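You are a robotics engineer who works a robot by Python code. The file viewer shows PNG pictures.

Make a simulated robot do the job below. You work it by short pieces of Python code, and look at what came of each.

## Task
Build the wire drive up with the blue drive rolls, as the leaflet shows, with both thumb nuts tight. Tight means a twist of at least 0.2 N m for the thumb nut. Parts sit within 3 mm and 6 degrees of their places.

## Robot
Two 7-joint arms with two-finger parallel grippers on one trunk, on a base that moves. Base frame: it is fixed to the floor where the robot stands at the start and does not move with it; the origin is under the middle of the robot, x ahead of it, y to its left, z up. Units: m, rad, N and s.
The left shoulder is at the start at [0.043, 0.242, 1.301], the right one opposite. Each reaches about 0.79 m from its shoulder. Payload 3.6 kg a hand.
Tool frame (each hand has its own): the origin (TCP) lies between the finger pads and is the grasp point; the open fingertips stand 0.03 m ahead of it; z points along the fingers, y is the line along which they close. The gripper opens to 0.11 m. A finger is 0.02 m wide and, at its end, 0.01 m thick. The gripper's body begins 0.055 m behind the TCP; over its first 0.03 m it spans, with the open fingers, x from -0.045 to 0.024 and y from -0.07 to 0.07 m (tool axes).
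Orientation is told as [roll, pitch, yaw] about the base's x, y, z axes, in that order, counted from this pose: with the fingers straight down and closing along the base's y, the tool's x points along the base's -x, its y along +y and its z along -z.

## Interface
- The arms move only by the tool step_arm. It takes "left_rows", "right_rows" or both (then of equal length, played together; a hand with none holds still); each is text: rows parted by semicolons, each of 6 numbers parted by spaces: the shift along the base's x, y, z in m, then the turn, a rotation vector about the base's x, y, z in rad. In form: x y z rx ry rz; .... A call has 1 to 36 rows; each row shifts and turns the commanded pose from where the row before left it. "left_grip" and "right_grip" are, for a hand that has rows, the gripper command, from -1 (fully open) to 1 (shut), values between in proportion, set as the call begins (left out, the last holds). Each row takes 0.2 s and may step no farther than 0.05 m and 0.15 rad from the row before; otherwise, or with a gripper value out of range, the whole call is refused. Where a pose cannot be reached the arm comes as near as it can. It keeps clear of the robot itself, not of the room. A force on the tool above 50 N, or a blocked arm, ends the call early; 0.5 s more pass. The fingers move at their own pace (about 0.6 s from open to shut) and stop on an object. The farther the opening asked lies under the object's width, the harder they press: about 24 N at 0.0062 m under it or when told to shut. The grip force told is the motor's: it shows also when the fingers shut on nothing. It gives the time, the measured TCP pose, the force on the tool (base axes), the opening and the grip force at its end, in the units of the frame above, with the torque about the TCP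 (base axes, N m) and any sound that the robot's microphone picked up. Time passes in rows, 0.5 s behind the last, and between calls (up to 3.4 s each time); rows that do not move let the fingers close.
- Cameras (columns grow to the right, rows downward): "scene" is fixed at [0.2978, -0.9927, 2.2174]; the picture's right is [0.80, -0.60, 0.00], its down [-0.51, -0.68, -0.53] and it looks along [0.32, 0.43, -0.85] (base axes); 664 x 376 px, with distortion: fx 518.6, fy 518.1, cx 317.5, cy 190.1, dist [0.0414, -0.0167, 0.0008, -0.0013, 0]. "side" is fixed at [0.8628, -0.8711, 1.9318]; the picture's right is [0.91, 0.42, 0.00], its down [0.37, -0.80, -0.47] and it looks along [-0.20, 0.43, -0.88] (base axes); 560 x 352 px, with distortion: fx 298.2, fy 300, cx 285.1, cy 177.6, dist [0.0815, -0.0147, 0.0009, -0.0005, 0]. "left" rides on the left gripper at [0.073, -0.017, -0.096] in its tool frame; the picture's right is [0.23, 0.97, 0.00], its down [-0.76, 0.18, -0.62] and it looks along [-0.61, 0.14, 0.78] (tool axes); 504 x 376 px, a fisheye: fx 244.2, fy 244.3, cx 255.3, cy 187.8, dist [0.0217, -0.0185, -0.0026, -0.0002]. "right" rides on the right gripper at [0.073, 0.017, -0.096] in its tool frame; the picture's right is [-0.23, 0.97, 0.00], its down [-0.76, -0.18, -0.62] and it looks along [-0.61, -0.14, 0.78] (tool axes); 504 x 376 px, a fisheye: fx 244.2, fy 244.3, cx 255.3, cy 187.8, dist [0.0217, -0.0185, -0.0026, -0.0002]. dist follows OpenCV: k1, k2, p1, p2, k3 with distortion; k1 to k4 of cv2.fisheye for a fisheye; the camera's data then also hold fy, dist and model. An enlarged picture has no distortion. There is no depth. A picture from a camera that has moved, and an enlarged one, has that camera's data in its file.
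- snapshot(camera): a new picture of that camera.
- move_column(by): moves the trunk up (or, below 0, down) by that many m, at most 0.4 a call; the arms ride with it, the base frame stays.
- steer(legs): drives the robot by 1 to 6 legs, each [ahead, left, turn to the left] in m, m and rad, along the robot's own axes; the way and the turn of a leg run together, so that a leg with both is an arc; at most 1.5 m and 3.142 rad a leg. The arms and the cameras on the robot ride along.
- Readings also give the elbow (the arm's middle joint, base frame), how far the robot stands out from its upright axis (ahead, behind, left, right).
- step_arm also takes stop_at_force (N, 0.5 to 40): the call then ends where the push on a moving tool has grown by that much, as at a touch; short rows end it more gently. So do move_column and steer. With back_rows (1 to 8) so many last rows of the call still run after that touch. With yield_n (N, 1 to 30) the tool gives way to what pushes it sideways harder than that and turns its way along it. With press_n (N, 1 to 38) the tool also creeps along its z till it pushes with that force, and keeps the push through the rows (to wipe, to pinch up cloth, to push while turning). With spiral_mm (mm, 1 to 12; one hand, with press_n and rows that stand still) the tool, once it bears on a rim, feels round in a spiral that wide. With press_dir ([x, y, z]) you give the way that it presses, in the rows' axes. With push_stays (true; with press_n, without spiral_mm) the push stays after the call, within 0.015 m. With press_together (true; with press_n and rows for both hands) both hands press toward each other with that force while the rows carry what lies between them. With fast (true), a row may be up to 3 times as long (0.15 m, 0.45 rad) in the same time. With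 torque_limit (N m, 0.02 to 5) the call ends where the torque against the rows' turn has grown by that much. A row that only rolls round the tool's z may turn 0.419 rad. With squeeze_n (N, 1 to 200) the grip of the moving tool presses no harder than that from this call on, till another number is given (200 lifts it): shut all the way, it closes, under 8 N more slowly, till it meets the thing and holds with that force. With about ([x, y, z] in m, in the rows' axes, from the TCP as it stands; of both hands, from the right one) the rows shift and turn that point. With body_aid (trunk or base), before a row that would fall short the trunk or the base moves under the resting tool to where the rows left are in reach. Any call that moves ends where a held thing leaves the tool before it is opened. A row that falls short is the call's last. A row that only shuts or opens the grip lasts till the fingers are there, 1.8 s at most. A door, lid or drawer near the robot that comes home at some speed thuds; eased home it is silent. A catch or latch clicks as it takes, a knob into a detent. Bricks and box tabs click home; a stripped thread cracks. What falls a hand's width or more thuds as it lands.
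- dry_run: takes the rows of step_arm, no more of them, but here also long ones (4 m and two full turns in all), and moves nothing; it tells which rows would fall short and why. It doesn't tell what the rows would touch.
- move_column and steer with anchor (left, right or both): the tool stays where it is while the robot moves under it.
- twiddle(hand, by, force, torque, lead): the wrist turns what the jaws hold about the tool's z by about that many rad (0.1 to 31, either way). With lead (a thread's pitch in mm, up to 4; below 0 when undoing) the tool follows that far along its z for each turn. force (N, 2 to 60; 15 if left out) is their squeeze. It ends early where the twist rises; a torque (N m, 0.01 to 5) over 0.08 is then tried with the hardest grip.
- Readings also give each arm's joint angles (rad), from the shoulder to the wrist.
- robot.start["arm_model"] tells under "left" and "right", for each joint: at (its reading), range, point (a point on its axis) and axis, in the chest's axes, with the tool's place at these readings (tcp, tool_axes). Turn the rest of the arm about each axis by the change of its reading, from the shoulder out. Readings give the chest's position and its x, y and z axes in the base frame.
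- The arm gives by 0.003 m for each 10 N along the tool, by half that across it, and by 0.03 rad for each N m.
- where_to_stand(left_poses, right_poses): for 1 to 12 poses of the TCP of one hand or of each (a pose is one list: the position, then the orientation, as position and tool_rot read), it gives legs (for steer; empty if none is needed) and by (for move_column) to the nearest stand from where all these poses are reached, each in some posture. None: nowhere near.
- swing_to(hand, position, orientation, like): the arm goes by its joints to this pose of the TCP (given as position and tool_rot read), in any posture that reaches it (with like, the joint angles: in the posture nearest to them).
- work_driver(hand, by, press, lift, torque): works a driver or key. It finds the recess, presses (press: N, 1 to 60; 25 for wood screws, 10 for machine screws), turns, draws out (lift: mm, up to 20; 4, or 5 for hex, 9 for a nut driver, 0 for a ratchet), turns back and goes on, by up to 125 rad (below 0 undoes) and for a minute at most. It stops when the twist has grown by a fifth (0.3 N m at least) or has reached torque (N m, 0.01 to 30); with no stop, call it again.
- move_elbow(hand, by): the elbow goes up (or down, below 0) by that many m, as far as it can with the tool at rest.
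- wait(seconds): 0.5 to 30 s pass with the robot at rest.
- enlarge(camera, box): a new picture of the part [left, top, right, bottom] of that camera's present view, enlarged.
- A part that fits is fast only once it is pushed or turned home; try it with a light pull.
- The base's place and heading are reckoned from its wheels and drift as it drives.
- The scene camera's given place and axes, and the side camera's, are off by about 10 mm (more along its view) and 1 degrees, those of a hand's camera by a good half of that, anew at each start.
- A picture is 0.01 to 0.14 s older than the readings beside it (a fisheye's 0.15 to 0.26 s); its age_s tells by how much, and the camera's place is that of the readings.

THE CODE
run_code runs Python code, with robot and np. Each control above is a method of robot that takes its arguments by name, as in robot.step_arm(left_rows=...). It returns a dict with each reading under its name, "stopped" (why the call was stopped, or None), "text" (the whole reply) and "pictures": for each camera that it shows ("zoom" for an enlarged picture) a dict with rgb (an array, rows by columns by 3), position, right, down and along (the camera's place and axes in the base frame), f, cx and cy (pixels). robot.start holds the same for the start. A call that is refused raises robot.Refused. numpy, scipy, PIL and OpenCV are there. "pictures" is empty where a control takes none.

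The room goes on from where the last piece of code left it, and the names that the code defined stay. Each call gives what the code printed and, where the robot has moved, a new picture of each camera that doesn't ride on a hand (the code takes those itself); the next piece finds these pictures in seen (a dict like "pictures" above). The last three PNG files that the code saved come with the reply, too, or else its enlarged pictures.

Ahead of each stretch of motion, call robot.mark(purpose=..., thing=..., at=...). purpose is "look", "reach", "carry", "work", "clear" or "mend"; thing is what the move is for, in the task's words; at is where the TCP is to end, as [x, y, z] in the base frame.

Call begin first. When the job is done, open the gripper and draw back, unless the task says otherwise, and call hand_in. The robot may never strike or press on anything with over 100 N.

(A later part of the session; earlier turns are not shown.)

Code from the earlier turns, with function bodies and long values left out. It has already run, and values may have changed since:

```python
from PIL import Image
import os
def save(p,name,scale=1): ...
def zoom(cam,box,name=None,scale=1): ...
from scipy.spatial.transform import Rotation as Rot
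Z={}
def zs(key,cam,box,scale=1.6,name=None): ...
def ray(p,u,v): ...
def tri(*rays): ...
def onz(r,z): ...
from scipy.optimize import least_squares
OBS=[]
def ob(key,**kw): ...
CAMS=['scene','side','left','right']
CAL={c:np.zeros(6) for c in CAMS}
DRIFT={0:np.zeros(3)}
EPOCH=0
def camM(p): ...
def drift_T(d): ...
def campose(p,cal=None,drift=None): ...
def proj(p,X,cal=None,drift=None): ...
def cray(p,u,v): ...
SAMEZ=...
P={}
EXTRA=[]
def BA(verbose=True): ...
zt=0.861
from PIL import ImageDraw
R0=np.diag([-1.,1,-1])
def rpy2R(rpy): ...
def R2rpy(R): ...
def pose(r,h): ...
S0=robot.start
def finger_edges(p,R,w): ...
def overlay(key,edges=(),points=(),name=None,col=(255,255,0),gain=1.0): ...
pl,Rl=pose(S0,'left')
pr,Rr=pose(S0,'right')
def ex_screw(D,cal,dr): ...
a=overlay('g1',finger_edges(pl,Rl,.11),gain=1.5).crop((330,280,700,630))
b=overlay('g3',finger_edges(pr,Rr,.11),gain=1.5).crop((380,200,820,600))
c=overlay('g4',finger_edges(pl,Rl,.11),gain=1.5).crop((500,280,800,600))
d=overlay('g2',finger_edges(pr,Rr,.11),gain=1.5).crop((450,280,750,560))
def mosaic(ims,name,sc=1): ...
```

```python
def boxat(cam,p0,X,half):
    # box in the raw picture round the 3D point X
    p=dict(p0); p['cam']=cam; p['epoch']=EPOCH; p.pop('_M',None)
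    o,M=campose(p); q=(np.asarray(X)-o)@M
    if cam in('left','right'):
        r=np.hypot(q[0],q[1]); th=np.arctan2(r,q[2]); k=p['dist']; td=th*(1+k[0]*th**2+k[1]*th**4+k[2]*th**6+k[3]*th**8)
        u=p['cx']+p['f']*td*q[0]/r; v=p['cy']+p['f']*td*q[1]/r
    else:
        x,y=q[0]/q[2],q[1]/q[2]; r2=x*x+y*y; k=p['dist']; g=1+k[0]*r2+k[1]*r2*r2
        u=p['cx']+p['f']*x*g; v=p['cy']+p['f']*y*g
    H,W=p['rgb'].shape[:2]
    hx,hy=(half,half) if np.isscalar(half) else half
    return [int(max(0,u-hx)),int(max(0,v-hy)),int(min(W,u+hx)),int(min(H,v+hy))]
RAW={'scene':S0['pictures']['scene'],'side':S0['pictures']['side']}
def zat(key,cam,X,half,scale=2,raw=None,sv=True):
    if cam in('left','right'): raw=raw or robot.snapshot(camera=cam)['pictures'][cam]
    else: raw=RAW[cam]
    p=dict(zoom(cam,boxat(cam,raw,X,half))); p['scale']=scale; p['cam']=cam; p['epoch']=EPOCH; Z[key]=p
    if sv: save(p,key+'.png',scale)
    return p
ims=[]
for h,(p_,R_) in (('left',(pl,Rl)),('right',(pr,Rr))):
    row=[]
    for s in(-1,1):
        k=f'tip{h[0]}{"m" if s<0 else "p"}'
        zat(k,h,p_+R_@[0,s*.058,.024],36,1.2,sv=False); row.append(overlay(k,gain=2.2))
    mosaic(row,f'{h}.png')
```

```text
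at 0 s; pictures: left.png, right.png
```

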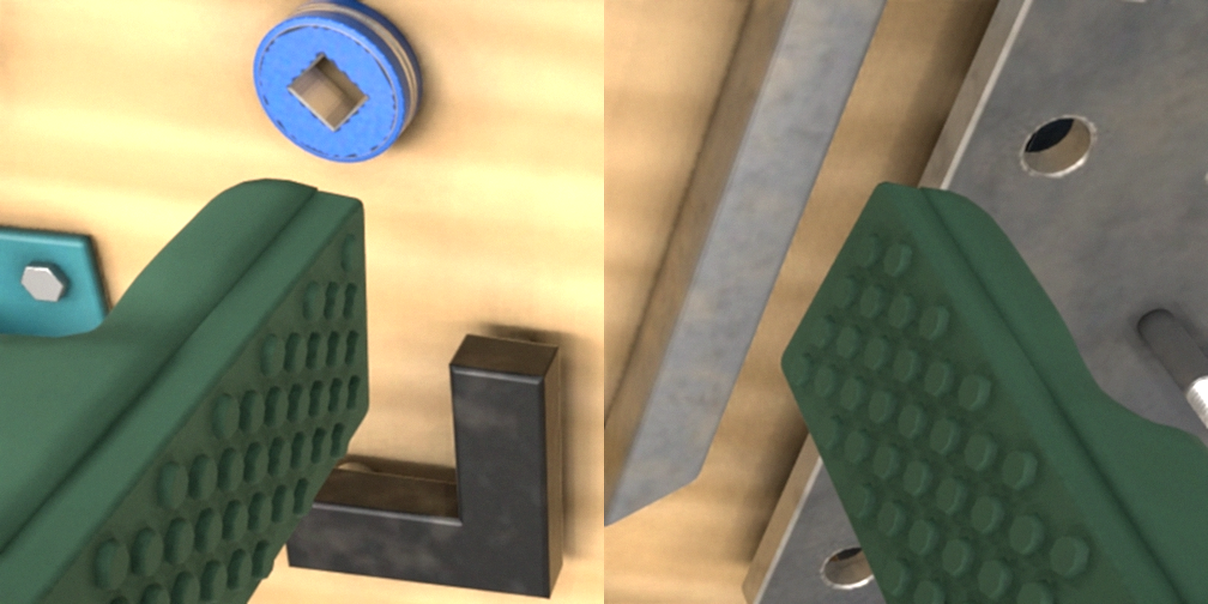

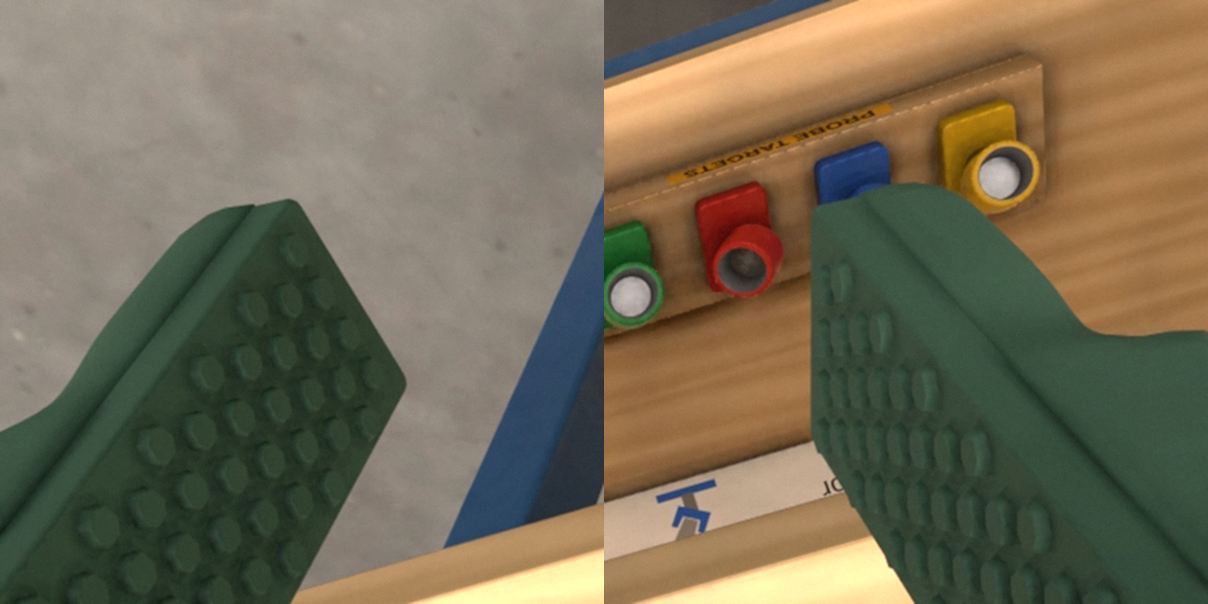

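```python
def toolpt_res(key,p_,R_,q,uv,cal,dr,sg=2.0):
    return (proj(Z[key],p_+R_@np.asarray(q),cal,dr)-np.array(uv))/sg
TIPS=[('tiplm',pl,Rl,1,-1,(363,201)),('tiplm',pl,Rl,-1,-1,(369,412)),('tiplp',pl,Rl,1,1,(276,182)),('tiplp',pl,Rl,-1,1,(177,360)),
('tiprm',pr,Rr,1,-1,(294,198)),('tiprm',pr,Rr,-1,-1,(407,383)),('tiprp',pr,Rr,1,1,(208,208)),('tiprp',pr,Rr,-1,1,(208,441))]
SCR=[('lf',pl,Rl,-1,(240,789)),('lf',pl,Rl,1,(824,857)),('rf',pr,Rr,1,(669,792)),('rf',pr,Rr,-1,(42,873))]
# free tool-frame parameters ride in the fit as pseudo points
FREE={'_tip':np.array([.0097,.0555,.0297]),'_scr':np.array([.024,.02,-.062])}
def ex_tips(D,cal,dr):
    t=D['_tip']; s=D['_scr']; r=[(t-[.0097,.0555,.0297])/.0005,(s-[.0245,.02,-.062])/[.001,.02,.01]]
    for k,p_,R_,sx,sy,uv in TIPS: r.append(toolpt_res(k,p_,R_,t*[sx,sy,1],uv,cal,dr,2.5))
    for k,p_,R_,sy,uv in SCR: r.append(toolpt_res(k,p_,R_,s*[1,sy,1],uv,cal,dr,2.5))
    return np.concatenate(r)
P.update(FREE)
def BA(verbose=True,show=()):
    cnt={}
    for o in OBS: cnt[o[1]]=cnt.get(o[1],0)+1
    names=sorted({n for n in cnt if cnt[n]>=2}|set(FREE))
    eps=[e for e in DRIFT if e!=0]
    x0=np.concatenate([CAL[c] for c in CAMS]+[DRIFT[e] for e in eps]+[P[n] if n in P else tri(*[cray(Z[o[0]],o[2],o[3]) for o in OBS if o[1]==n])[0] for n in names])
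    obs=[o for o in OBS if o[1] in names]; keys=sorted({o[0] for o in obs})
    idx={k:[names.index(o[1]) for o in obs if o[0]==k] for k in keys}; uv={k:np.array([o[2:] for o in obs if o[0]==k],float) for k in keys}
    n0=24+3*len(eps)
    SG={}
    for k in keys:
        p=Z[k]; o,M=campose(p); dist=np.linalg.norm(x0[n0:].reshape(-1,3)[idx[k]]-o,axis=1)
        SG[k]=np.sqrt(1.0**2+(0.0002/dist*p['f']*p['scale'])**2)[:,None]
    sz=[(names.index(a),names.index(b)) for a,b in SAMEZ if a in names and b in names]
    def un(x): return {c:x[6*i:6*i+6] for i,c in enumerate(CAMS)},{0:np.zeros(3),**{e:x[24+3*i:27+3*i] for i,e in enumerate(eps)}},x[n0:].reshape(-1,3)
    def f(x):
        cal,dr,X=un(x); r=[]
        for k in keys: r.append(((proj(Z[k],X[idx[k]],cal,dr)-uv[k])/SG[k]).ravel())
        for c in CAMS:
            sg=np.array([.007,.007,.014,.012,.012,.012])*(0.5 if c in('left','right') else 1)
            r.append(cal[c]/sg)
        for e in eps: r.append(dr[e]/np.array([.01,.01,.02]))
        r.append(np.array([(X[a,2]-X[b,2])/0.0003 for a,b in sz]))
        D=dict(zip(names,X))
        for e in EXTRA: r.append(np.atleast_1d(e(D,cal,dr)))
        return np.concatenate(r)
    s=least_squares(f,x0,loss='soft_l1',f_scale=1.5,x_scale=0.01,max_nfev=25,ftol=1e-6)
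    cal,dr,X=un(s.x); CAL.update(cal); DRIFT.update(dr); P.update(dict(zip(names,X)))
    cov=np.linalg.inv(s.jac.T@s.jac); sd=np.sqrt(np.diag(cov))
    if verbose:
        print('cost',round(s.cost,1),len(s.fun))
        for i,c in enumerate(CAMS): print(c,CAL[c],sd[6*i:6*i+6])
        for e in eps: print('drift',e,DRIFT[e])
        for i,n in enumerate(names):
            if verbose is True or n in show: print(n,X[i],sd[n0+3*i:n0+3*i+3])
        for k in keys:
            e=(proj(Z[k],X[idx[k]])-uv[k])
            for j,i in enumerate(idx[k]):
                if np.linalg.norm(e[j]/SG[k][j])>2.5: print('  res',k,names[i],e[j])
EXTRA[:]=[ex_screw,ex_tips]
BA()
print(ex_tips(P,CAL,DRIFT))
```

```text
cost 36.5 313
scene [-0.0011 -0.0072  0.0108  0.006   0.012  -0.0055] [0.0025 0.0022 0.0021 0.0014 0.0018 0.0013]
side [-0.0013  0.003  -0.0028 -0.0009 -0.0005 -0.0099] [0.0023 0.0023 0.0021 0.0019 0.0021 0.0012]
left [-0.0017 -0.0013  0.0053  0.0029  0.0062  0.0052] [0.0002 0.0005 0.0011 0.0026 0.0013 0.0011]
right [ 0.0071  0.0032  0.0128 -0.0061  0.0047  0.0016] [0.0003 0.0004 0.001  0.0022 0.0015 0.0014]
LsA [ 0.4702 -0.0715  1.2299] [0.0003 0.001  0.0015]
LsB [ 0.4812 -0.0715  1.2296] [0.0003 0.001  0.0015]
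RsA [ 0.2761 -0.4541  1.2371] [0.0004 0.001  0.0015]
RsB [ 0.287  -0.4539  1.2368] [0.0004 0.001  0.0015]
_scr [ 0.0236  0.0252 -0.064 ] [0.0004 0.0003 0.0008]
_tip [0.0096 0.0557 0.0297] [0.0001 0.0004 0.0005]
axleIN [ 0.7269 -0.2768  0.9771] [0.0008 0.0007 0.0015]
axleOUT [ 0.7341 -0.3445  0.977 ] [0.0008 0.0007 0.0015]
bear1 [ 0.584  -0.2631  0.8783] [0.0008 0.0006 0.0014]
bear2 [ 0.5974 -0.4304  0.8783] [0.0008 0.0007 0.0014]
blue1 [ 0.5762 -0.1514  0.8786] [0.0008 0.0005 0.0015]
blue2 [ 0.744  -0.5902  0.8787] [0.0011 0.0009 0.0015]
boltINF [ 0.65   -0.2315  0.8701] [0.0008 0.0006 0.0015]
boltOUTB [ 0.7743 -0.3942  0.8701] [0.001  0.0007 0.0015]
boltOUTF [ 0.6693 -0.406   0.8702] [0.0009 0.0007 0.0014]
btip [0.7242 0.1558 0.9156] [0.0009 0.0008 0.0016]
c_IN_B [ 0.756  -0.2188  0.9443] [0.0008 0.0011 0.002 ]
c_IN_F [ 0.6492 -0.2316  0.9448] [0.0007 0.001  0.0019]
c_OUT_B [ 0.7758 -0.3947  0.9438] [0.0009 0.001  0.0021]
c_OUT_F [ 0.6686 -0.4075  0.9452] [0.0008 0.001  0.002 ]
colIN [ 0.6902 -0.2809  0.9464] [0.0008 0.0009 0.0017]
colOUT [ 0.6974 -0.3478  0.9465] [0.0008 0.0009 0.0017]
colaIN [ 0.7267 -0.2768  0.9475] [0.0008 0.0009 0.0017]
colaOUT [ 0.7341 -0.3445  0.9474] [0.0008 0.0009 0.0017]
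green [ 0.6138 -0.6173  0.8792] [0.0009 0.0009 0.0016]
holeINin [ 0.7049 -0.2451  0.9598] [0.0008 0.001  0.0019]
holeOUTout [ 0.7217 -0.3996  0.9595] [0.0008 0.001  0.0019]
lfFL [ 0.939  -0.181   0.8691] [0.002  0.0038 0.006 ]
lfFR [ 0.979  -0.5956  0.8705] [0.0021 0.0021 0.0062]
lfTL [ 1.089  -0.1638  1.1236] [0.0022 0.0038 0.0047]
lfTR [ 1.1312 -0.5798  1.1217] [0.0025 0.0021 0.0048]
nut1 [ 0.7518 -0.6593  0.8848] [0.0011 0.001  0.0021]
nut2 [ 1.1429 -0.6346  0.8848] [0.0018 0.0011 0.0021]
orA [ 0.9596 -0.6799  0.8694] [0.0014 0.001  0.002 ]
orB [ 1.0275 -0.6732  0.8691] [0.0015 0.001  0.0021]
pinB [ 0.7281 -0.3111  0.9562] [0.0008 0.0006 0.0014]
pinF [ 0.6963 -0.3146  0.9562] [0.0008 0.0006 0.0014]
red1 [0.5891 0.0979 0.8786] [0.0008 0.0006 0.0015]
red2 [0.6796 0.0769 0.8786] [0.0009 0.0006 0.0016]
redhole [ 0.9144 -0.3105  0.8723] [0.0012 0.0009 0.0016]
redhole2 [ 0.6444 -0.0141  0.8723] [0.0008 0.0005 0.0016]
shaftIN [ 0.6899 -0.2816  0.9779] [0.0007 0.0009 0.0016]
shaftOUT [ 0.6972 -0.3488  0.9779] [0.0008 0.0009 0.0016]
star [0.8229 0.0907 0.8869] [0.001  0.0008 0.0018]
tBR [ 1.197  -0.6882  0.8505] [0.0034 0.0018 0.007 ]
tFR [ 0.5717 -0.7595  0.8562] [0.0015 0.0016 0.0049]
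wtip [ 0.643  -0.717   0.9156] [0.001  0.001  0.0016]
[-0.1071  0.3258 -0.0514 -0.9166  0.2591 -0.1997 -0.1407  0.0704 -0.1078 -0.2603  0.2004 -0.4616 -0.5498  0.6906 -0.053   0.8214  0.4151  0.534
 -0.1278 -0.1097 -0.2005 -1.2671  0.3317  0.1254  0.2063 -0.0914  0.0871 -0.3285 -0.0243  0.2819]
at 0 s; pictures: none, as the robot has not moved
```

```python
def multi(items,name,scale=1.0,gain=1.3):
    ims=[]
    for key,cam,X,half in items:
        zat(key,cam,X,half,scale,sv=False); ims.append(overlay(key,gain=gain))
    mosaic(ims,name); print(name,[(it[0],i.size) for it,i in zip(items,ims)])
ctr=(P['pinF']+P['pinB'])/2
multi([('shs','scene',ctr,(28,16)),('shd','side',ctr,(20,14))],'a.png',1.5)
for k in ('shs','shd'): overlay(k,gain=1.3,name=k+'.png')
os.remove('a.png')
```

```text
a.png [('shs', (996, 565)), ('shd', (840, 525))]
at 0 s; pictures: shs.png, shd.png
```

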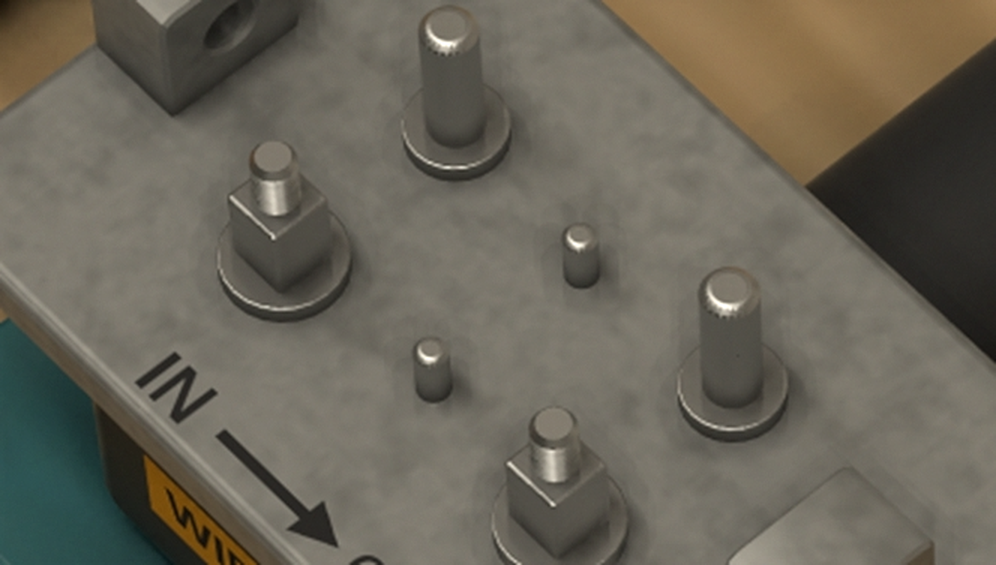

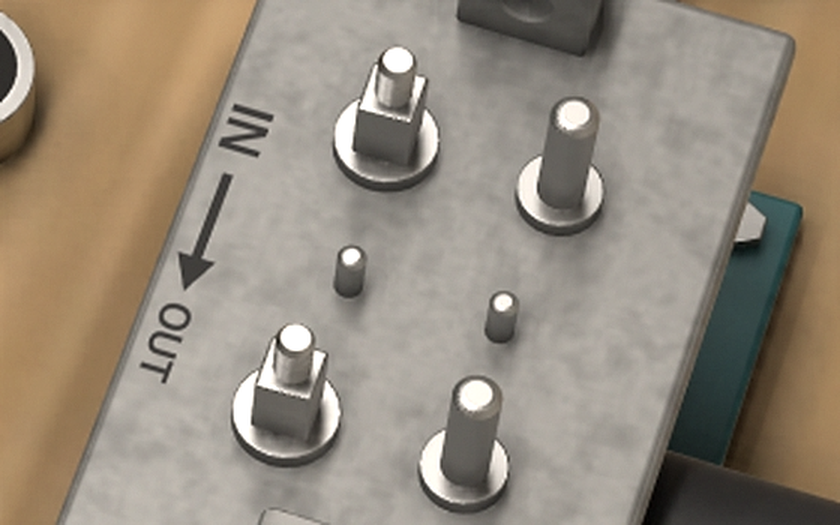

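```python
ob('shs',shaftIN=(273,158),shaftOUT=(552,425),axleIN=(448,25),axleOUT=(729,288),pinF=(429,348),pinB=(579,234),sqI1=(230,196),sqI2=(274,233),sqI3=(329,201),sqO1=(507,464),sqO2=(553,502),sqO3=(607,468),colIN=(284,254),colaIN=(456,122),colaOUT=(732,383))
ob('shd',shaftIN=(397,61),shaftOUT=(295,338),axleIN=(572,115),axleOUT=(476,395),pinF=(351,256),pinB=(504,302),sqI2=(358,109),sqI3=(414,121),sqO2=(255,387),sqO3=(311,398),colIN=(386,138),colOUT=(286,411),colaIN=(560,187),colaOUT=(464,464))
for k in('sd','dd'): ob(k,colIN=None,colaIN=None,colaOUT=None)
ob('dd',colOUT=None)
BA(2,show=['shaftIN','shaftOUT','axleIN','axleOUT','pinF','pinB','sqI2','sqI3','sqO2','sqO3','colIN','colaIN','colaOUT'])
def ang(v): return np.degrees(np.arctan2(v[1],v[0]))
print(ang(P['shaftIN']-P['shaftOUT'])-90,ang(P['axleIN']-P['axleOUT'])-90,ang(P['pinB']-P['pinF']))
zq=(P['sqI2'][2]+P['sqO2'][2])/2
for k,L in(('shs',[(230,196),(274,233),(329,201)]),('shs',[(507,464),(553,502),(607,468)]),('shd',[(358,109),(414,121),(427,78)]),('shd',[(255,387),(311,398),(327,353)])):
    q=[onz(cray(Z[k],*a),zq) for a in L]; print([(round(ang(q[i+1]-q[i]),1),round(np.linalg.norm(q[i+1]-q[i])*1000,1)) for i in(0,1)])
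def crop_c(im,w):
    x=(im.width-w)//2; return im.crop((x,0,x+w,im.height))
def multi(items,name,scale=1.0,gain=1.3):
    ims=[]
    for key,cam,X,half in items:
        zat(key,cam,X,half,scale,sv=False); ims.append(overlay(key,gain=gain))
    mosaic(ims,name); print(name,[(it[0],i.size) for it,i in zip(items,ims)])
multi([('grs','scene',P['green'],(16,16)),('grd','side',P['green'],(12,12))],'a.png',1.2)
multi([('b1s','scene',P['blue1'],(12,12)),('b1d','side',P['blue1'],(8,8))],'b.png',1.2)
multi([('b2s','scene',P['blue2'],(12,12)),('b2d','side',P['blue2'],(8,8))],'c.png',1.2)
```

```text
cost 60.7 353
scene [-0.0019 -0.0074  0.0105  0.0058  0.0126 -0.0059] [0.0024 0.0022 0.0021 0.0014 0.0017 0.0013]
side [-0.0014  0.0017 -0.0034 -0.0021 -0.0001 -0.0103] [0.0022 0.0022 0.0021 0.0019 0.002  0.0012]
left [-0.0018 -0.0014  0.0054  0.0027  0.0065  0.005 ] [0.0002 0.0005 0.0011 0.0026 0.0013 0.0011]
right [ 0.0071  0.0032  0.013  -0.0061  0.0048  0.0015] [0.0003 0.0004 0.001  0.0022 0.0015 0.0014]
axleIN [ 0.7272 -0.277   0.9772] [0.0007 0.0007 0.0015]
axleOUT [ 0.7347 -0.3445  0.9771] [0.0007 0.0007 0.0015]
colIN [ 0.6906 -0.2807  0.9475] [0.0007 0.0008 0.0016]
colaIN [ 0.7274 -0.277   0.949 ] [0.0008 0.0007 0.0015]
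colaOUT [ 0.7348 -0.3447  0.9489] [0.0008 0.0008 0.0015]
pinB [ 0.7286 -0.3109  0.9561] [0.0008 0.0006 0.0014]
pinF [ 0.6967 -0.3144  0.9561] [0.0007 0.0006 0.0014]
shaftIN [ 0.6904 -0.2811  0.9773] [0.0007 0.0007 0.0015]
shaftOUT [ 0.6977 -0.3484  0.9773] [0.0007 0.0007 0.0015]
sqI2 [ 0.6858 -0.2874  0.9664] [0.0007 0.0008 0.0019]
sqI3 [ 0.6971 -0.2858  0.9651] [0.0007 0.0008 0.0018]
sqO2 [ 0.6931 -0.3549  0.9659] [0.0008 0.0008 0.0019]
sqO3 [ 0.7041 -0.3534  0.9651] [0.0008 0.0008 0.0018]
  res shd sqI2 [ 1.0214 -3.4857]
  res shd sqO2 [ 1.0416 -4.2434]
6.2086314536516625 6.305570897924937 6.281603558957084
[(np.float64(-80.2), np.float64(10.2)), (np.float64(-1.1), np.float64(10.6))]
[(np.float64(-79.6), np.float64(10.2)), (np.float64(0.2), np.float64(10.5))]
[(np.float64(11.6), np.float64(11.6)), (np.float64(99.0), np.float64(10.7))]
[(np.float64(13.1), np.float64(11.2)), (np.float64(96.7), np.float64(10.8))]
a.png [('grs', (796, 452)), ('grd', (672, 420))]
b.png [('b1s', (796, 452)), ('b1d', (672, 420))]
c.png [('b2s', (796, 452)), ('b2d', (672, 420))]
at 0 s; pictures: a.png, b.png, c.png
```

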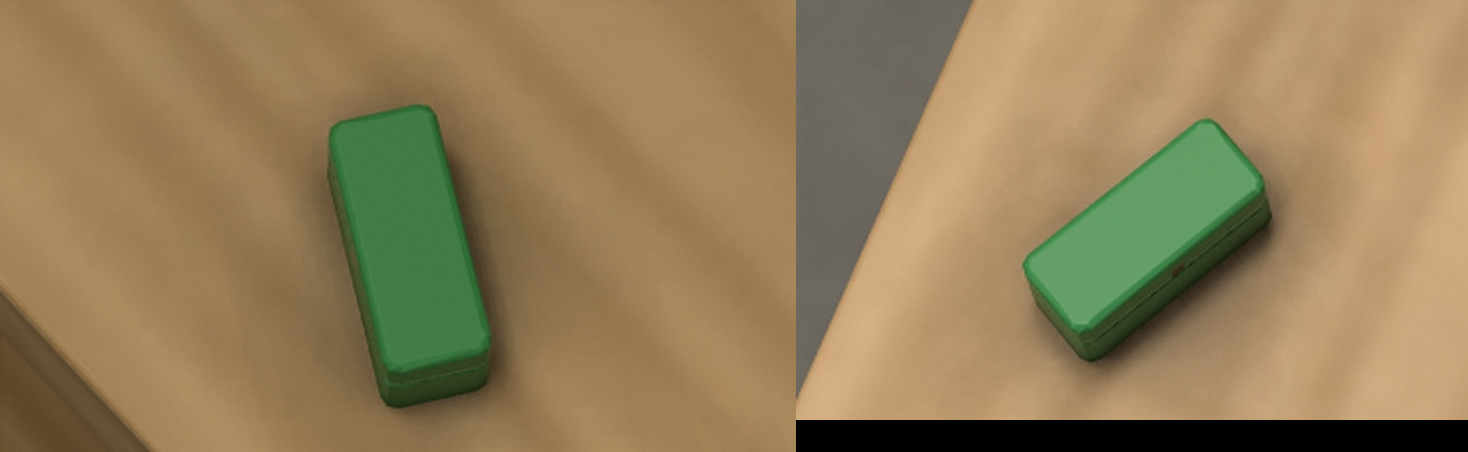

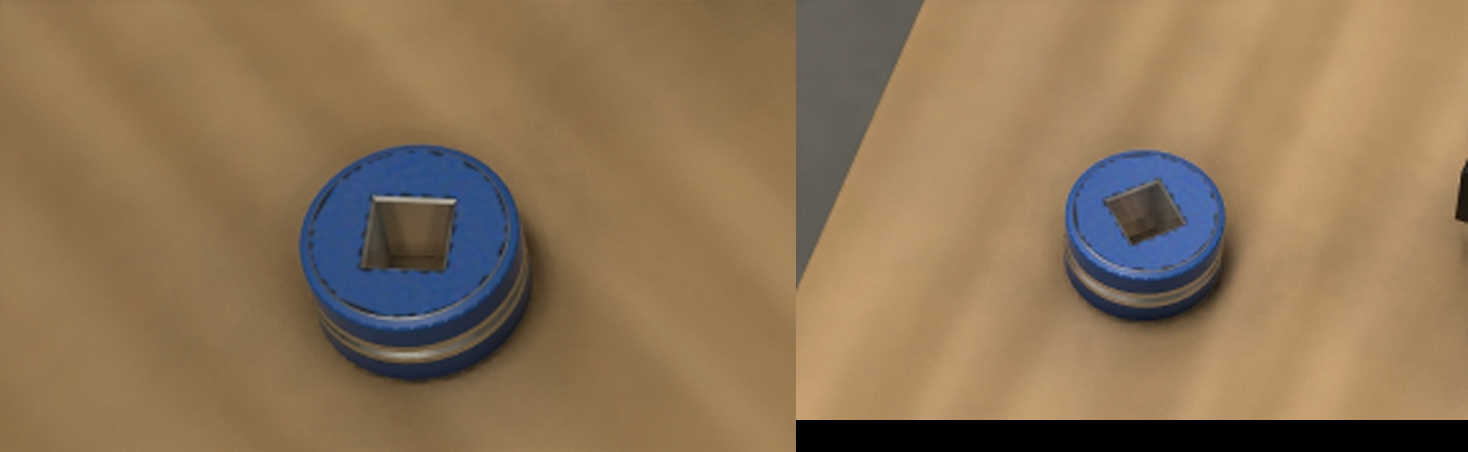

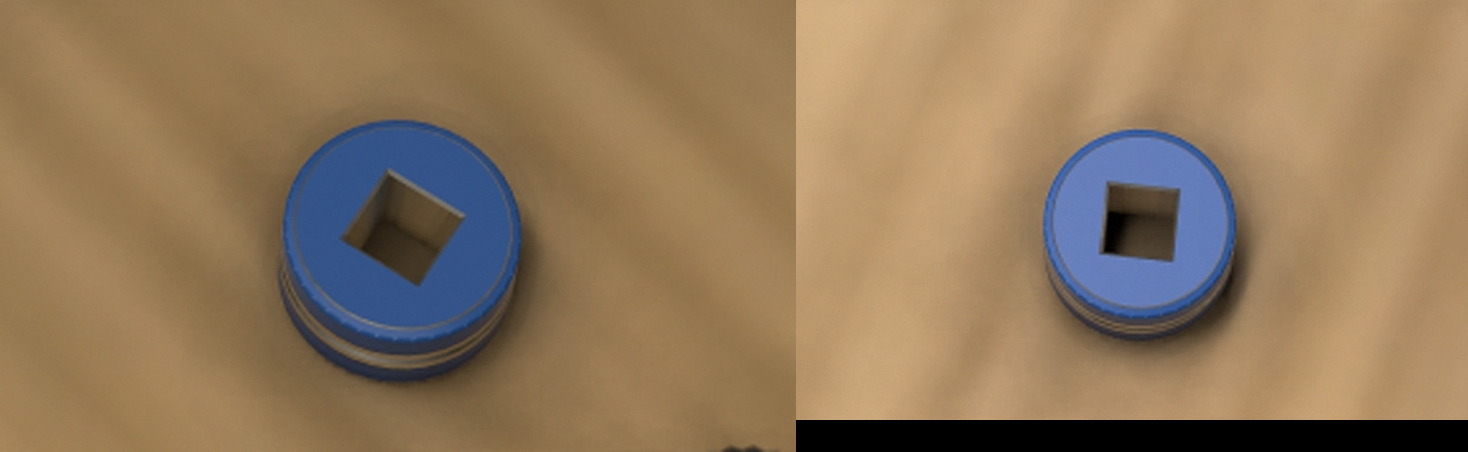

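```python
for k in('shs','shd'): ob(k,sqI1=None,sqI2=None,sqI3=None,sqO1=None,sqO2=None,sqO3=None)
def sq(key,L,z,dx=0):
    q=np.array([onz(cray(Z[key],a[0]-dx,a[1]),z) for a in L]); c=q.mean(0)
    e=[q[(i+1)%4]-q[i] for i in range(4)]
    a=np.degrees(np.angle(sum(np.linalg.norm(v)*np.exp(4j*np.arctan2(v[1],v[0])) for v in e))/4)
    print(key,c,'ang',round(a,2),[round(ang(v),1) for v in e],[round(np.linalg.norm(v)*1000,1) for v in e]); return c,a
BA(0)
zr=P['blue1'][2]
sq('b1s',[(373,196),(457,199),(446,271),(360,268)],zr); sq('b1d',[(1103,199),(1160,180),(1187,225),(1131,246)],zr,796)
sq('b2s',[(388,169),(466,215),(419,288),(340,239)],zr); sq('b2d',[(1107,181),(1180,189),(1174,262),(1099,253)],zr,796)
sq('grs',[(331,124),(430,101),(490,350),(386,375)],zr+.001); sq('grd',[(1207,115),(1266,186),(1083,335),(1021,264)],zr+.001,796)
def dia(key,a,b,z): return np.linalg.norm(onz(cray(Z[key],*a),z)-onz(cray(Z[key],*b),z))*1000
print('roll dia',dia('b2d',(1043-796,222),(1237-796,222),zr),dia('b2s',(283,229),(521,229),zr),'bearing',dia('dd',(14,466),(104,466),zr))
multi([('n1s','scene',P['nut1'],(12,12)),('n1d','side',P['nut1'],(8,8))],'a.png',1.2,2.2)
multi([('ws','scene',P['wtip']-[0,0,.028],(12,12)),('wd','side',P['wtip']-[0,0,.028],(8,8))],'b.png',1.2)
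multi([('bs','scene',P['btip']-[0,0,.028],(12,12)),('bd','side',P['btip']-[0,0,.028],(8,8))],'c.png',1.2)
```

```text
b1s [ 0.5764 -0.1515  0.8782] ang -38.92 [np.float64(-38.8), np.float64(-128.6), np.float64(141.3), np.float64(50.4)] [np.float64(13.8), np.float64(13.9), np.float64(14.1), np.float64(13.9)]
b1d [ 0.5769 -0.1518  0.8782] ang -40.01 [np.float64(48.0), np.float64(-39.2), np.float64(-129.7), np.float64(140.9)] [np.float64(14.0), np.float64(13.7), np.float64(13.9), np.float64(14.3)]
b2s [ 0.7443 -0.5898  0.8782] ang 19.85 [np.float64(-69.7), np.float64(-159.4), np.float64(109.1), np.float64(19.3)] [np.float64(13.7), np.float64(14.0), np.float64(14.0), np.float64(13.7)]
b2d [ 0.7449 -0.5898  0.8782] ang 19.52 [np.float64(19.4), np.float64(-69.4), np.float64(-161.2), np.float64(109.3)] [np.float64(13.7), np.float64(13.9), np.float64(14.0), np.float64(13.8)]
grs [ 0.6143 -0.617   0.8792] ang -24.09 [np.float64(-22.9), np.float64(-114.2), np.float64(157.2), np.float64(65.1)] [np.float64(19.3), np.float64(49.5), np.float64(19.9), np.float64(49.6)]
grd [ 0.6141 -0.6172  0.8792] ang -23.16 [np.float64(-24.2), np.float64(-113.1), np.float64(158.0), np.float64(66.7)] [np.float64(20.0), np.float64(47.9), np.float64(20.1), np.float64(48.6)]
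roll dia 36.147122512822534 35.83496928176977 bearing 35.69491244940729
a.png [('n1s', (796, 452)), ('n1d', (672, 420))]
b.png [('ws', (796, 452)), ('wd', (672, 420))]
c.png [('bs', (796, 452)), ('bd', (672, 420))]
at 0 s; pictures: a.png, b.png, c.png
```

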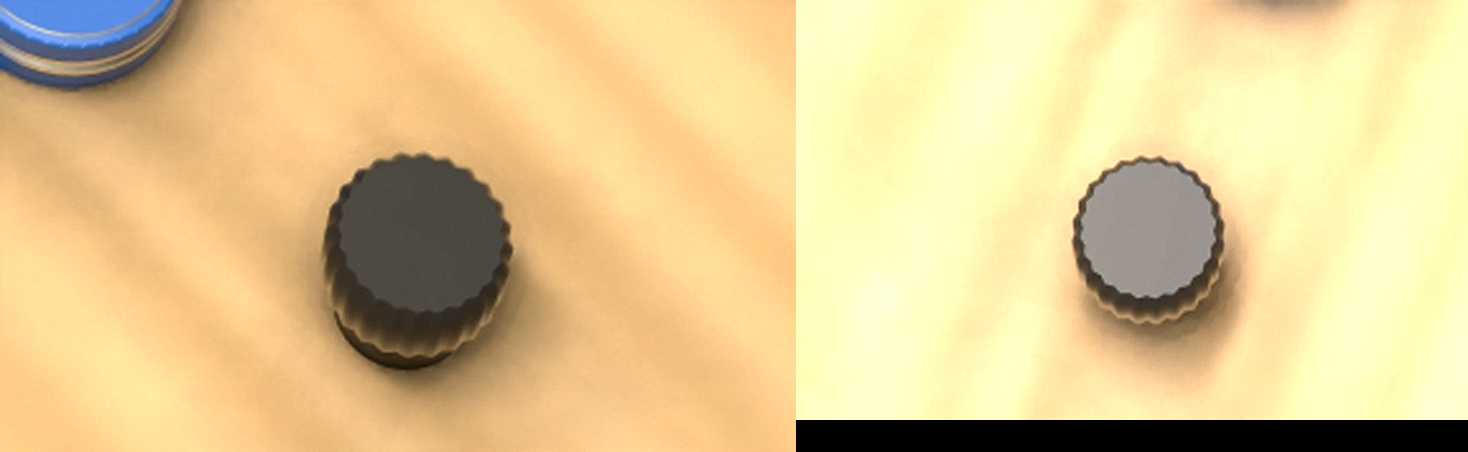

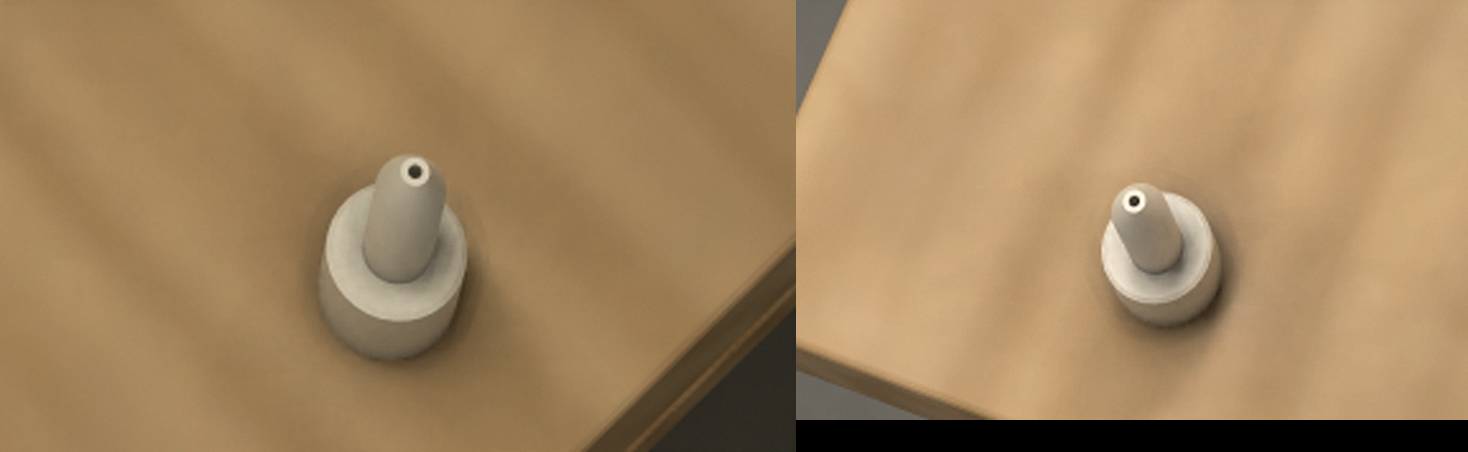

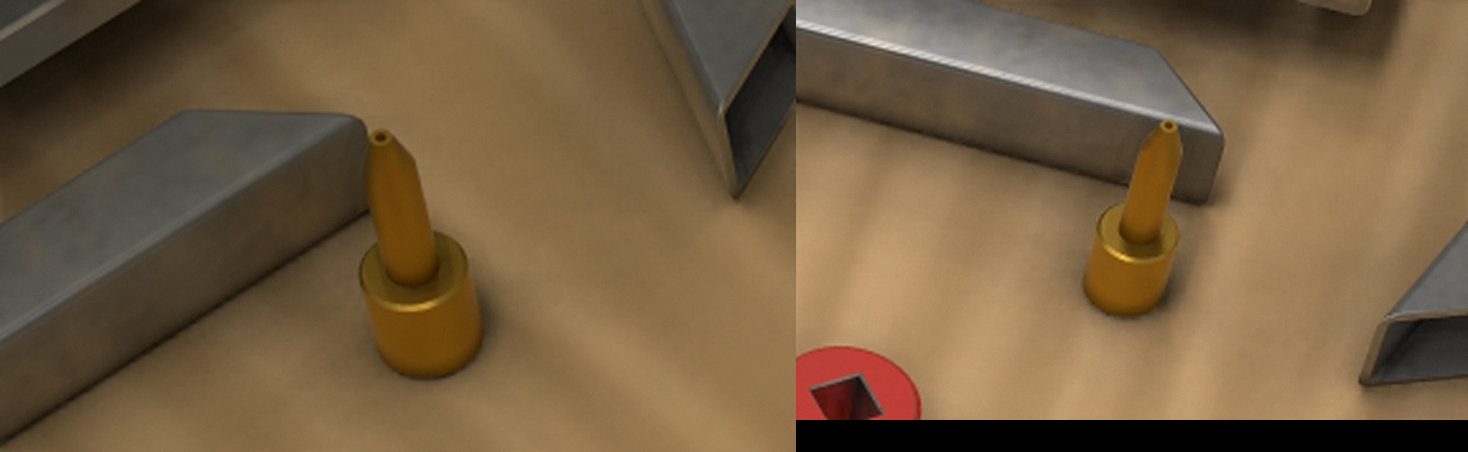

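```python
ob('ws',wtip=(415,171)); ob('wd',wtip=(1134-796,201)); ob('bs',btip=(380,137)); ob('bd',btip=(1168-796,126))
ob('b1s',blue1=(409,233.5)); ob('b1d',blue1=(1145.3-796,212.5)); ob('b2s',blue2=(403.3,227.8)); ob('b2d',blue2=(1140-796,221.3))
ob('n1s',nut1=(422,234)); ob('n1d',nut1=(1148-796,228))
BA(2,show=['wtip','btip','blue1','blue2','nut1','nut2'])
def circ(c,r,n=(0,0,1),N=32):
    n=np.array(n,float); a=np.cross(n,[0.3,0.5,0.81]); a/=np.linalg.norm(a); b=np.cross(n,a)
    q=[np.array(c)+r*(np.cos(t)*a+np.sin(t)*b) for t in np.linspace(0,2*np.pi,N+1)]
    return list(zip(q[:-1],q[1:]))
zt=0.860
def at(p,z): return np.array([p[0],p[1],z])
def tube(t): return circ(at(t,zt),.01)+circ(at(t,zt+.02),.01)+circ(at(t,zt+.02),.005)+circ(at(t,zt+.047),.005)
mosaic([overlay('bs',tube(P['btip'])).crop((300,100,560,420)),overlay('bd',tube(P['btip'])).crop((240,100,440,420)),overlay('ws',tube(P['wtip'])).crop((290,100,500,420)),
 overlay('n1s',circ(at(P['nut1'],zt),.011)+circ(at(P['nut1'],zt+.008),.014)+circ(P['nut1'],.0135),gain=2).crop((290,100,560,420)),overlay('b1s',circ(at(P['blue1'],zt),.018)+circ(P['blue1'],.018)).crop((270,100,560,420))],'a.png',1.3)
print(robot.start['arm_model'])
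```

```text
cost 54.7 357
scene [-0.0029 -0.008   0.0103  0.0056  0.0133 -0.0062] [0.0024 0.0022 0.002  0.0014 0.0017 0.0012]
side [-0.0012  0.0015 -0.0035 -0.0022 -0.0002 -0.0102] [0.0022 0.0021 0.002  0.0017 0.002  0.0011]
left [-0.0018 -0.0014  0.0054  0.0023  0.0066  0.0048] [0.0002 0.0005 0.0011 0.0026 0.0012 0.001 ]
right [ 0.007   0.0031  0.013  -0.0063  0.0051  0.0017] [0.0003 0.0004 0.001  0.0021 0.0015 0.0014]
blue1 [ 0.5767 -0.1514  0.8781] [0.0007 0.0005 0.0015]
blue2 [ 0.7447 -0.5899  0.8782] [0.001  0.0008 0.0015]
btip [0.7245 0.1562 0.9152] [0.0008 0.0007 0.0015]
nut1 [ 0.7527 -0.6597  0.8871] [0.001  0.0009 0.0017]
nut2 [ 1.1431 -0.6349  0.887 ] [0.0017 0.001  0.0018]
wtip [ 0.6435 -0.717   0.9149] [0.0009 0.001  0.0015]
{'left': {'at': [1.72369, 0.15394, -1.46643, 1.38317, 2.35567, -2.10487, 1.95913], 'range': [[-1.15192, 2.96706], [-0.40143, 2.56563], [-2.56563, 2.56563], [0.03491, 2.51327], [-2.86234, 2.86234], [-2.86234, 2.86234], [-3.00197, 3.00197]], 'point': [[0.0195, 0.1739, 0.0002], [0.0195, 0.242, 0.0002], [0.1109, 0.2563, 0.0143], [0.3281, 0.2611, 0.051], [0.3843, 0.1845, 0.0686], [0.4459, 0.001, 0.0985], [0.4495, 0.001, 0.0436]], 'axis': [[0.0, -1.0, 0.0002], [-0.1528, 0.0002, 0.9883], [-0.9766, -0.1533, -0.1509], [0.1677, -0.1031, -0.9804], [-0.3145, 0.937, -0.1523], [-0.8323, 0.3272, 0.4474], [-0.0644, 0.0002, 0.9979]], 'slides': [False, False, False, False, False, False, False], 'tcp': [0.4582, 0.001, -0.0911], 'tool_axes': [[-0.9979, -0.001, -0.0644], [-0.001, 1.0, -0.0003], [0.0644, -0.0002, -0.9979]]}, 'right': {'at': [0.31695, 2.0663, -0.20665, 2.34468, -1.61897, 1.54217, -2.99167], 'range': [[-1.15192, 2.96706], [-0.40143, 2.56563], [-2.56563, 2.56563], [0.03491, 2.51327], [-2.86234, 2.86234], [-2.86234, 2.86234], [-3.00197, 3.00197]],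 'point': [[0.0195, -0.1734, 0.0003], [0.0195, -0.2415, 0.0003], [0.0056, -0.3238, 0.0426], [0.0019, -0.5188, 0.1452], [0.0935, -0.4889, 0.137], [0.2519, -0.3821, 0.0939], [0.2555, -0.3821, 0.0391]], 'axis': [[0.0, -1.0, 0.0002], [-0.9501, 0.0, -0.312], [-0.1483, -0.8796, 0.4519], [-0.0737, 0.4655, 0.882], [0.809, 0.5451, -0.2201], [-0.0967, 0.8563, -0.5074], [0.0643, 0.0, -0.9979]], 'slides': [False, False, False, False, False, False, False], 'tcp': [0.2642, -0.3821, -0.0957], 'tool_axes': [[-0.9979, 0.0003, -0.0643], [0.0003, 1.0, 0.0001], [0.0643, 0.0, -0.9979]]}}
at 0 s; pictures: a.png
```

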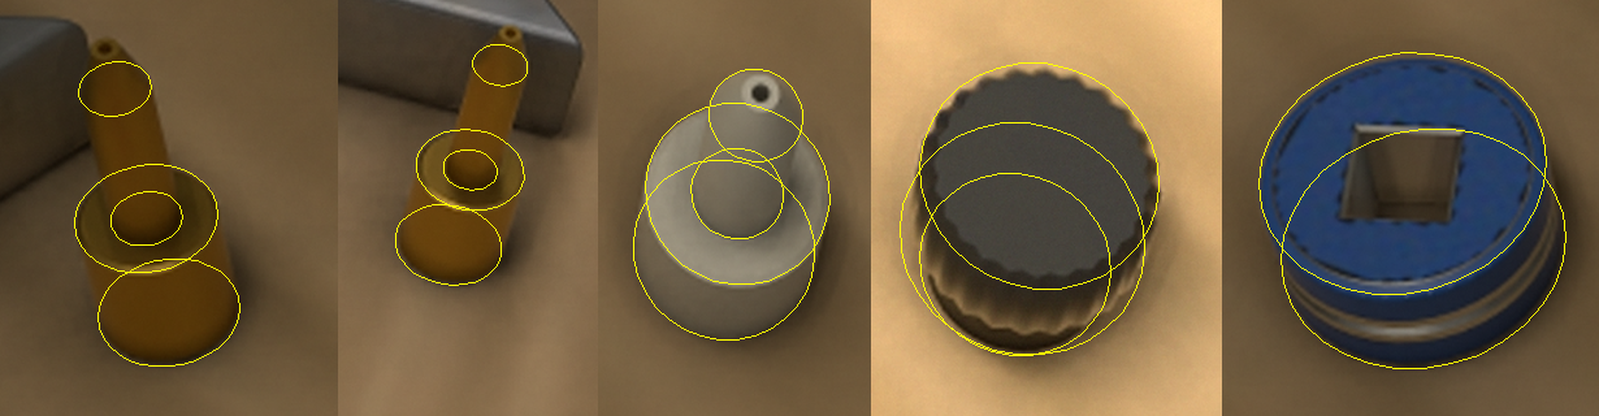

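```python
TH=np.radians(6.27)
W=np.array([np.cos(TH),np.sin(TH),0]); U=np.array([np.sin(TH),-np.cos(TH),0]); UP=np.array([0,0,1.])
def Rdown(yaw_deg): return Rot.from_euler('z',yaw_deg,degrees=True).as_matrix()@R0
def Raxes(z,x):
    z=np.array(z,float);z/=np.linalg.norm(z); x=np.array(x,float);x=x-z*(x@z);x/=np.linalg.norm(x); return np.array([x,np.cross(z,x),z]).T
def PL(p,R): return [float(v) for v in np.r_[p,R2rpy(R)]]
def wts(l=None,r=None):
    kw={}
    if l: kw['left_poses']=[PL(*a) for a in l]
    if r: kw['right_poses']=[PL(*a) for a in r]
    x=robot.where_to_stand(**kw); print(x['text'] if x else x); return x
C=(P['pinF']+P['pinB'])/2
rp=[(at(P['green'],.895),Rdown(-24)),(at(P['blue2'],.895),Rdown(0)),(at(P['nut1'],.9),Rdown(0)),(at(C,.98),Rdown(6)),(at(P['axleIN'],1.04),Rdown(6)),(at(P['bear2'],.895),Rdown(0))]
x=wts(r=rp); print(x.keys())
wts(r=[(at(P['nut2'],.9),Rdown(30))])
wts(l=[(at(P['nut2'],.9),Rdown(90))])
wts(r=rp+[(at(P['nut2'],.9),Rdown(30))])
wts(r=[(at(P['nut2'],.9),Rdown(30)),(at(C,1.0),Rdown(30))])
wts(r=[(at(P['nut2'],.9),Rdown(30))],l=[(at(C,1.0),Rdown(30))])
wts(r=[(at((P['orA']+P['orB'])/2,.9),Rdown(6)),(at(C,1.0),Rdown(96))])
```

```text
legs: [[0.225, -0.15, 0.0]]
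by: -0.3
dict_keys(['stopped', 'text', 'legs', 'by', 'pictures'])
legs: [[0.9, -0.9, 0.0], [0.0, 0.0, 0.524]]
by: -0.1
legs: [[0.75, -0.975, 0.0]]
by: 0.0
legs: None
by: None
legs: [[0.3, -0.6, 0.0], [0.0, 0.0, 1.047]]
by: -0.3
legs: [[0.9, -0.9, 0.0], [0.0, 0.0, 0.524]]
by: -0.1
legs: [[0.3, -0.45, 0.0], [0.0, 0.0, 0.524]]
by: -0.2
at 0 s; pictures: scene, side
```

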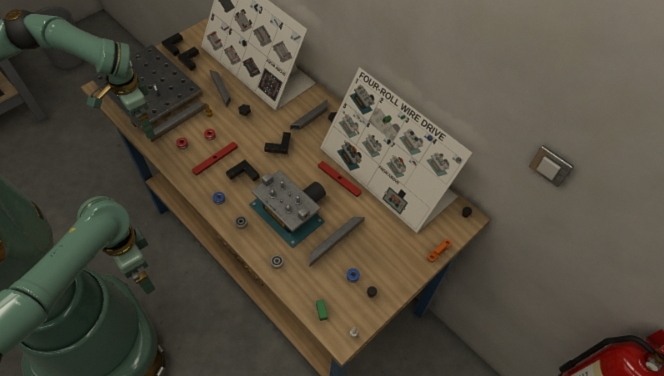

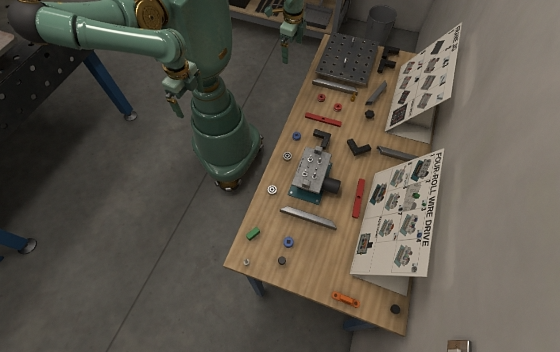

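```python
zs('rb','side',[130,0,330,230],1.8)
E=[]
for z,r in((0.05,.3),(0.25,.25),(0.45,.2),(0.65,.2),(0.86,.15),(1.1,.15)): E+=circ([0,0,z],r)
overlay('rb',E,name='a.png',gain=1.4)
zs('rb2','scene',[0,130,360,376],1.6); overlay('rb2',E,name='b.png',gain=1.5)
overlay('rb',name='a0.png',gain=1.4); os.remove('a0.png'); os.remove('rb.png'); os.remove('rb2.png')
# shelf corner
print(tri(cray(Z['r1'],247,157),cray(Z['l2'],530,188)))
```

```text
(array([ 0.6029, -0.6785,  0.3048]), [0.0023888867311870165, 0.0023888867311872776])
at 0 s; pictures: a.png, b.png
```

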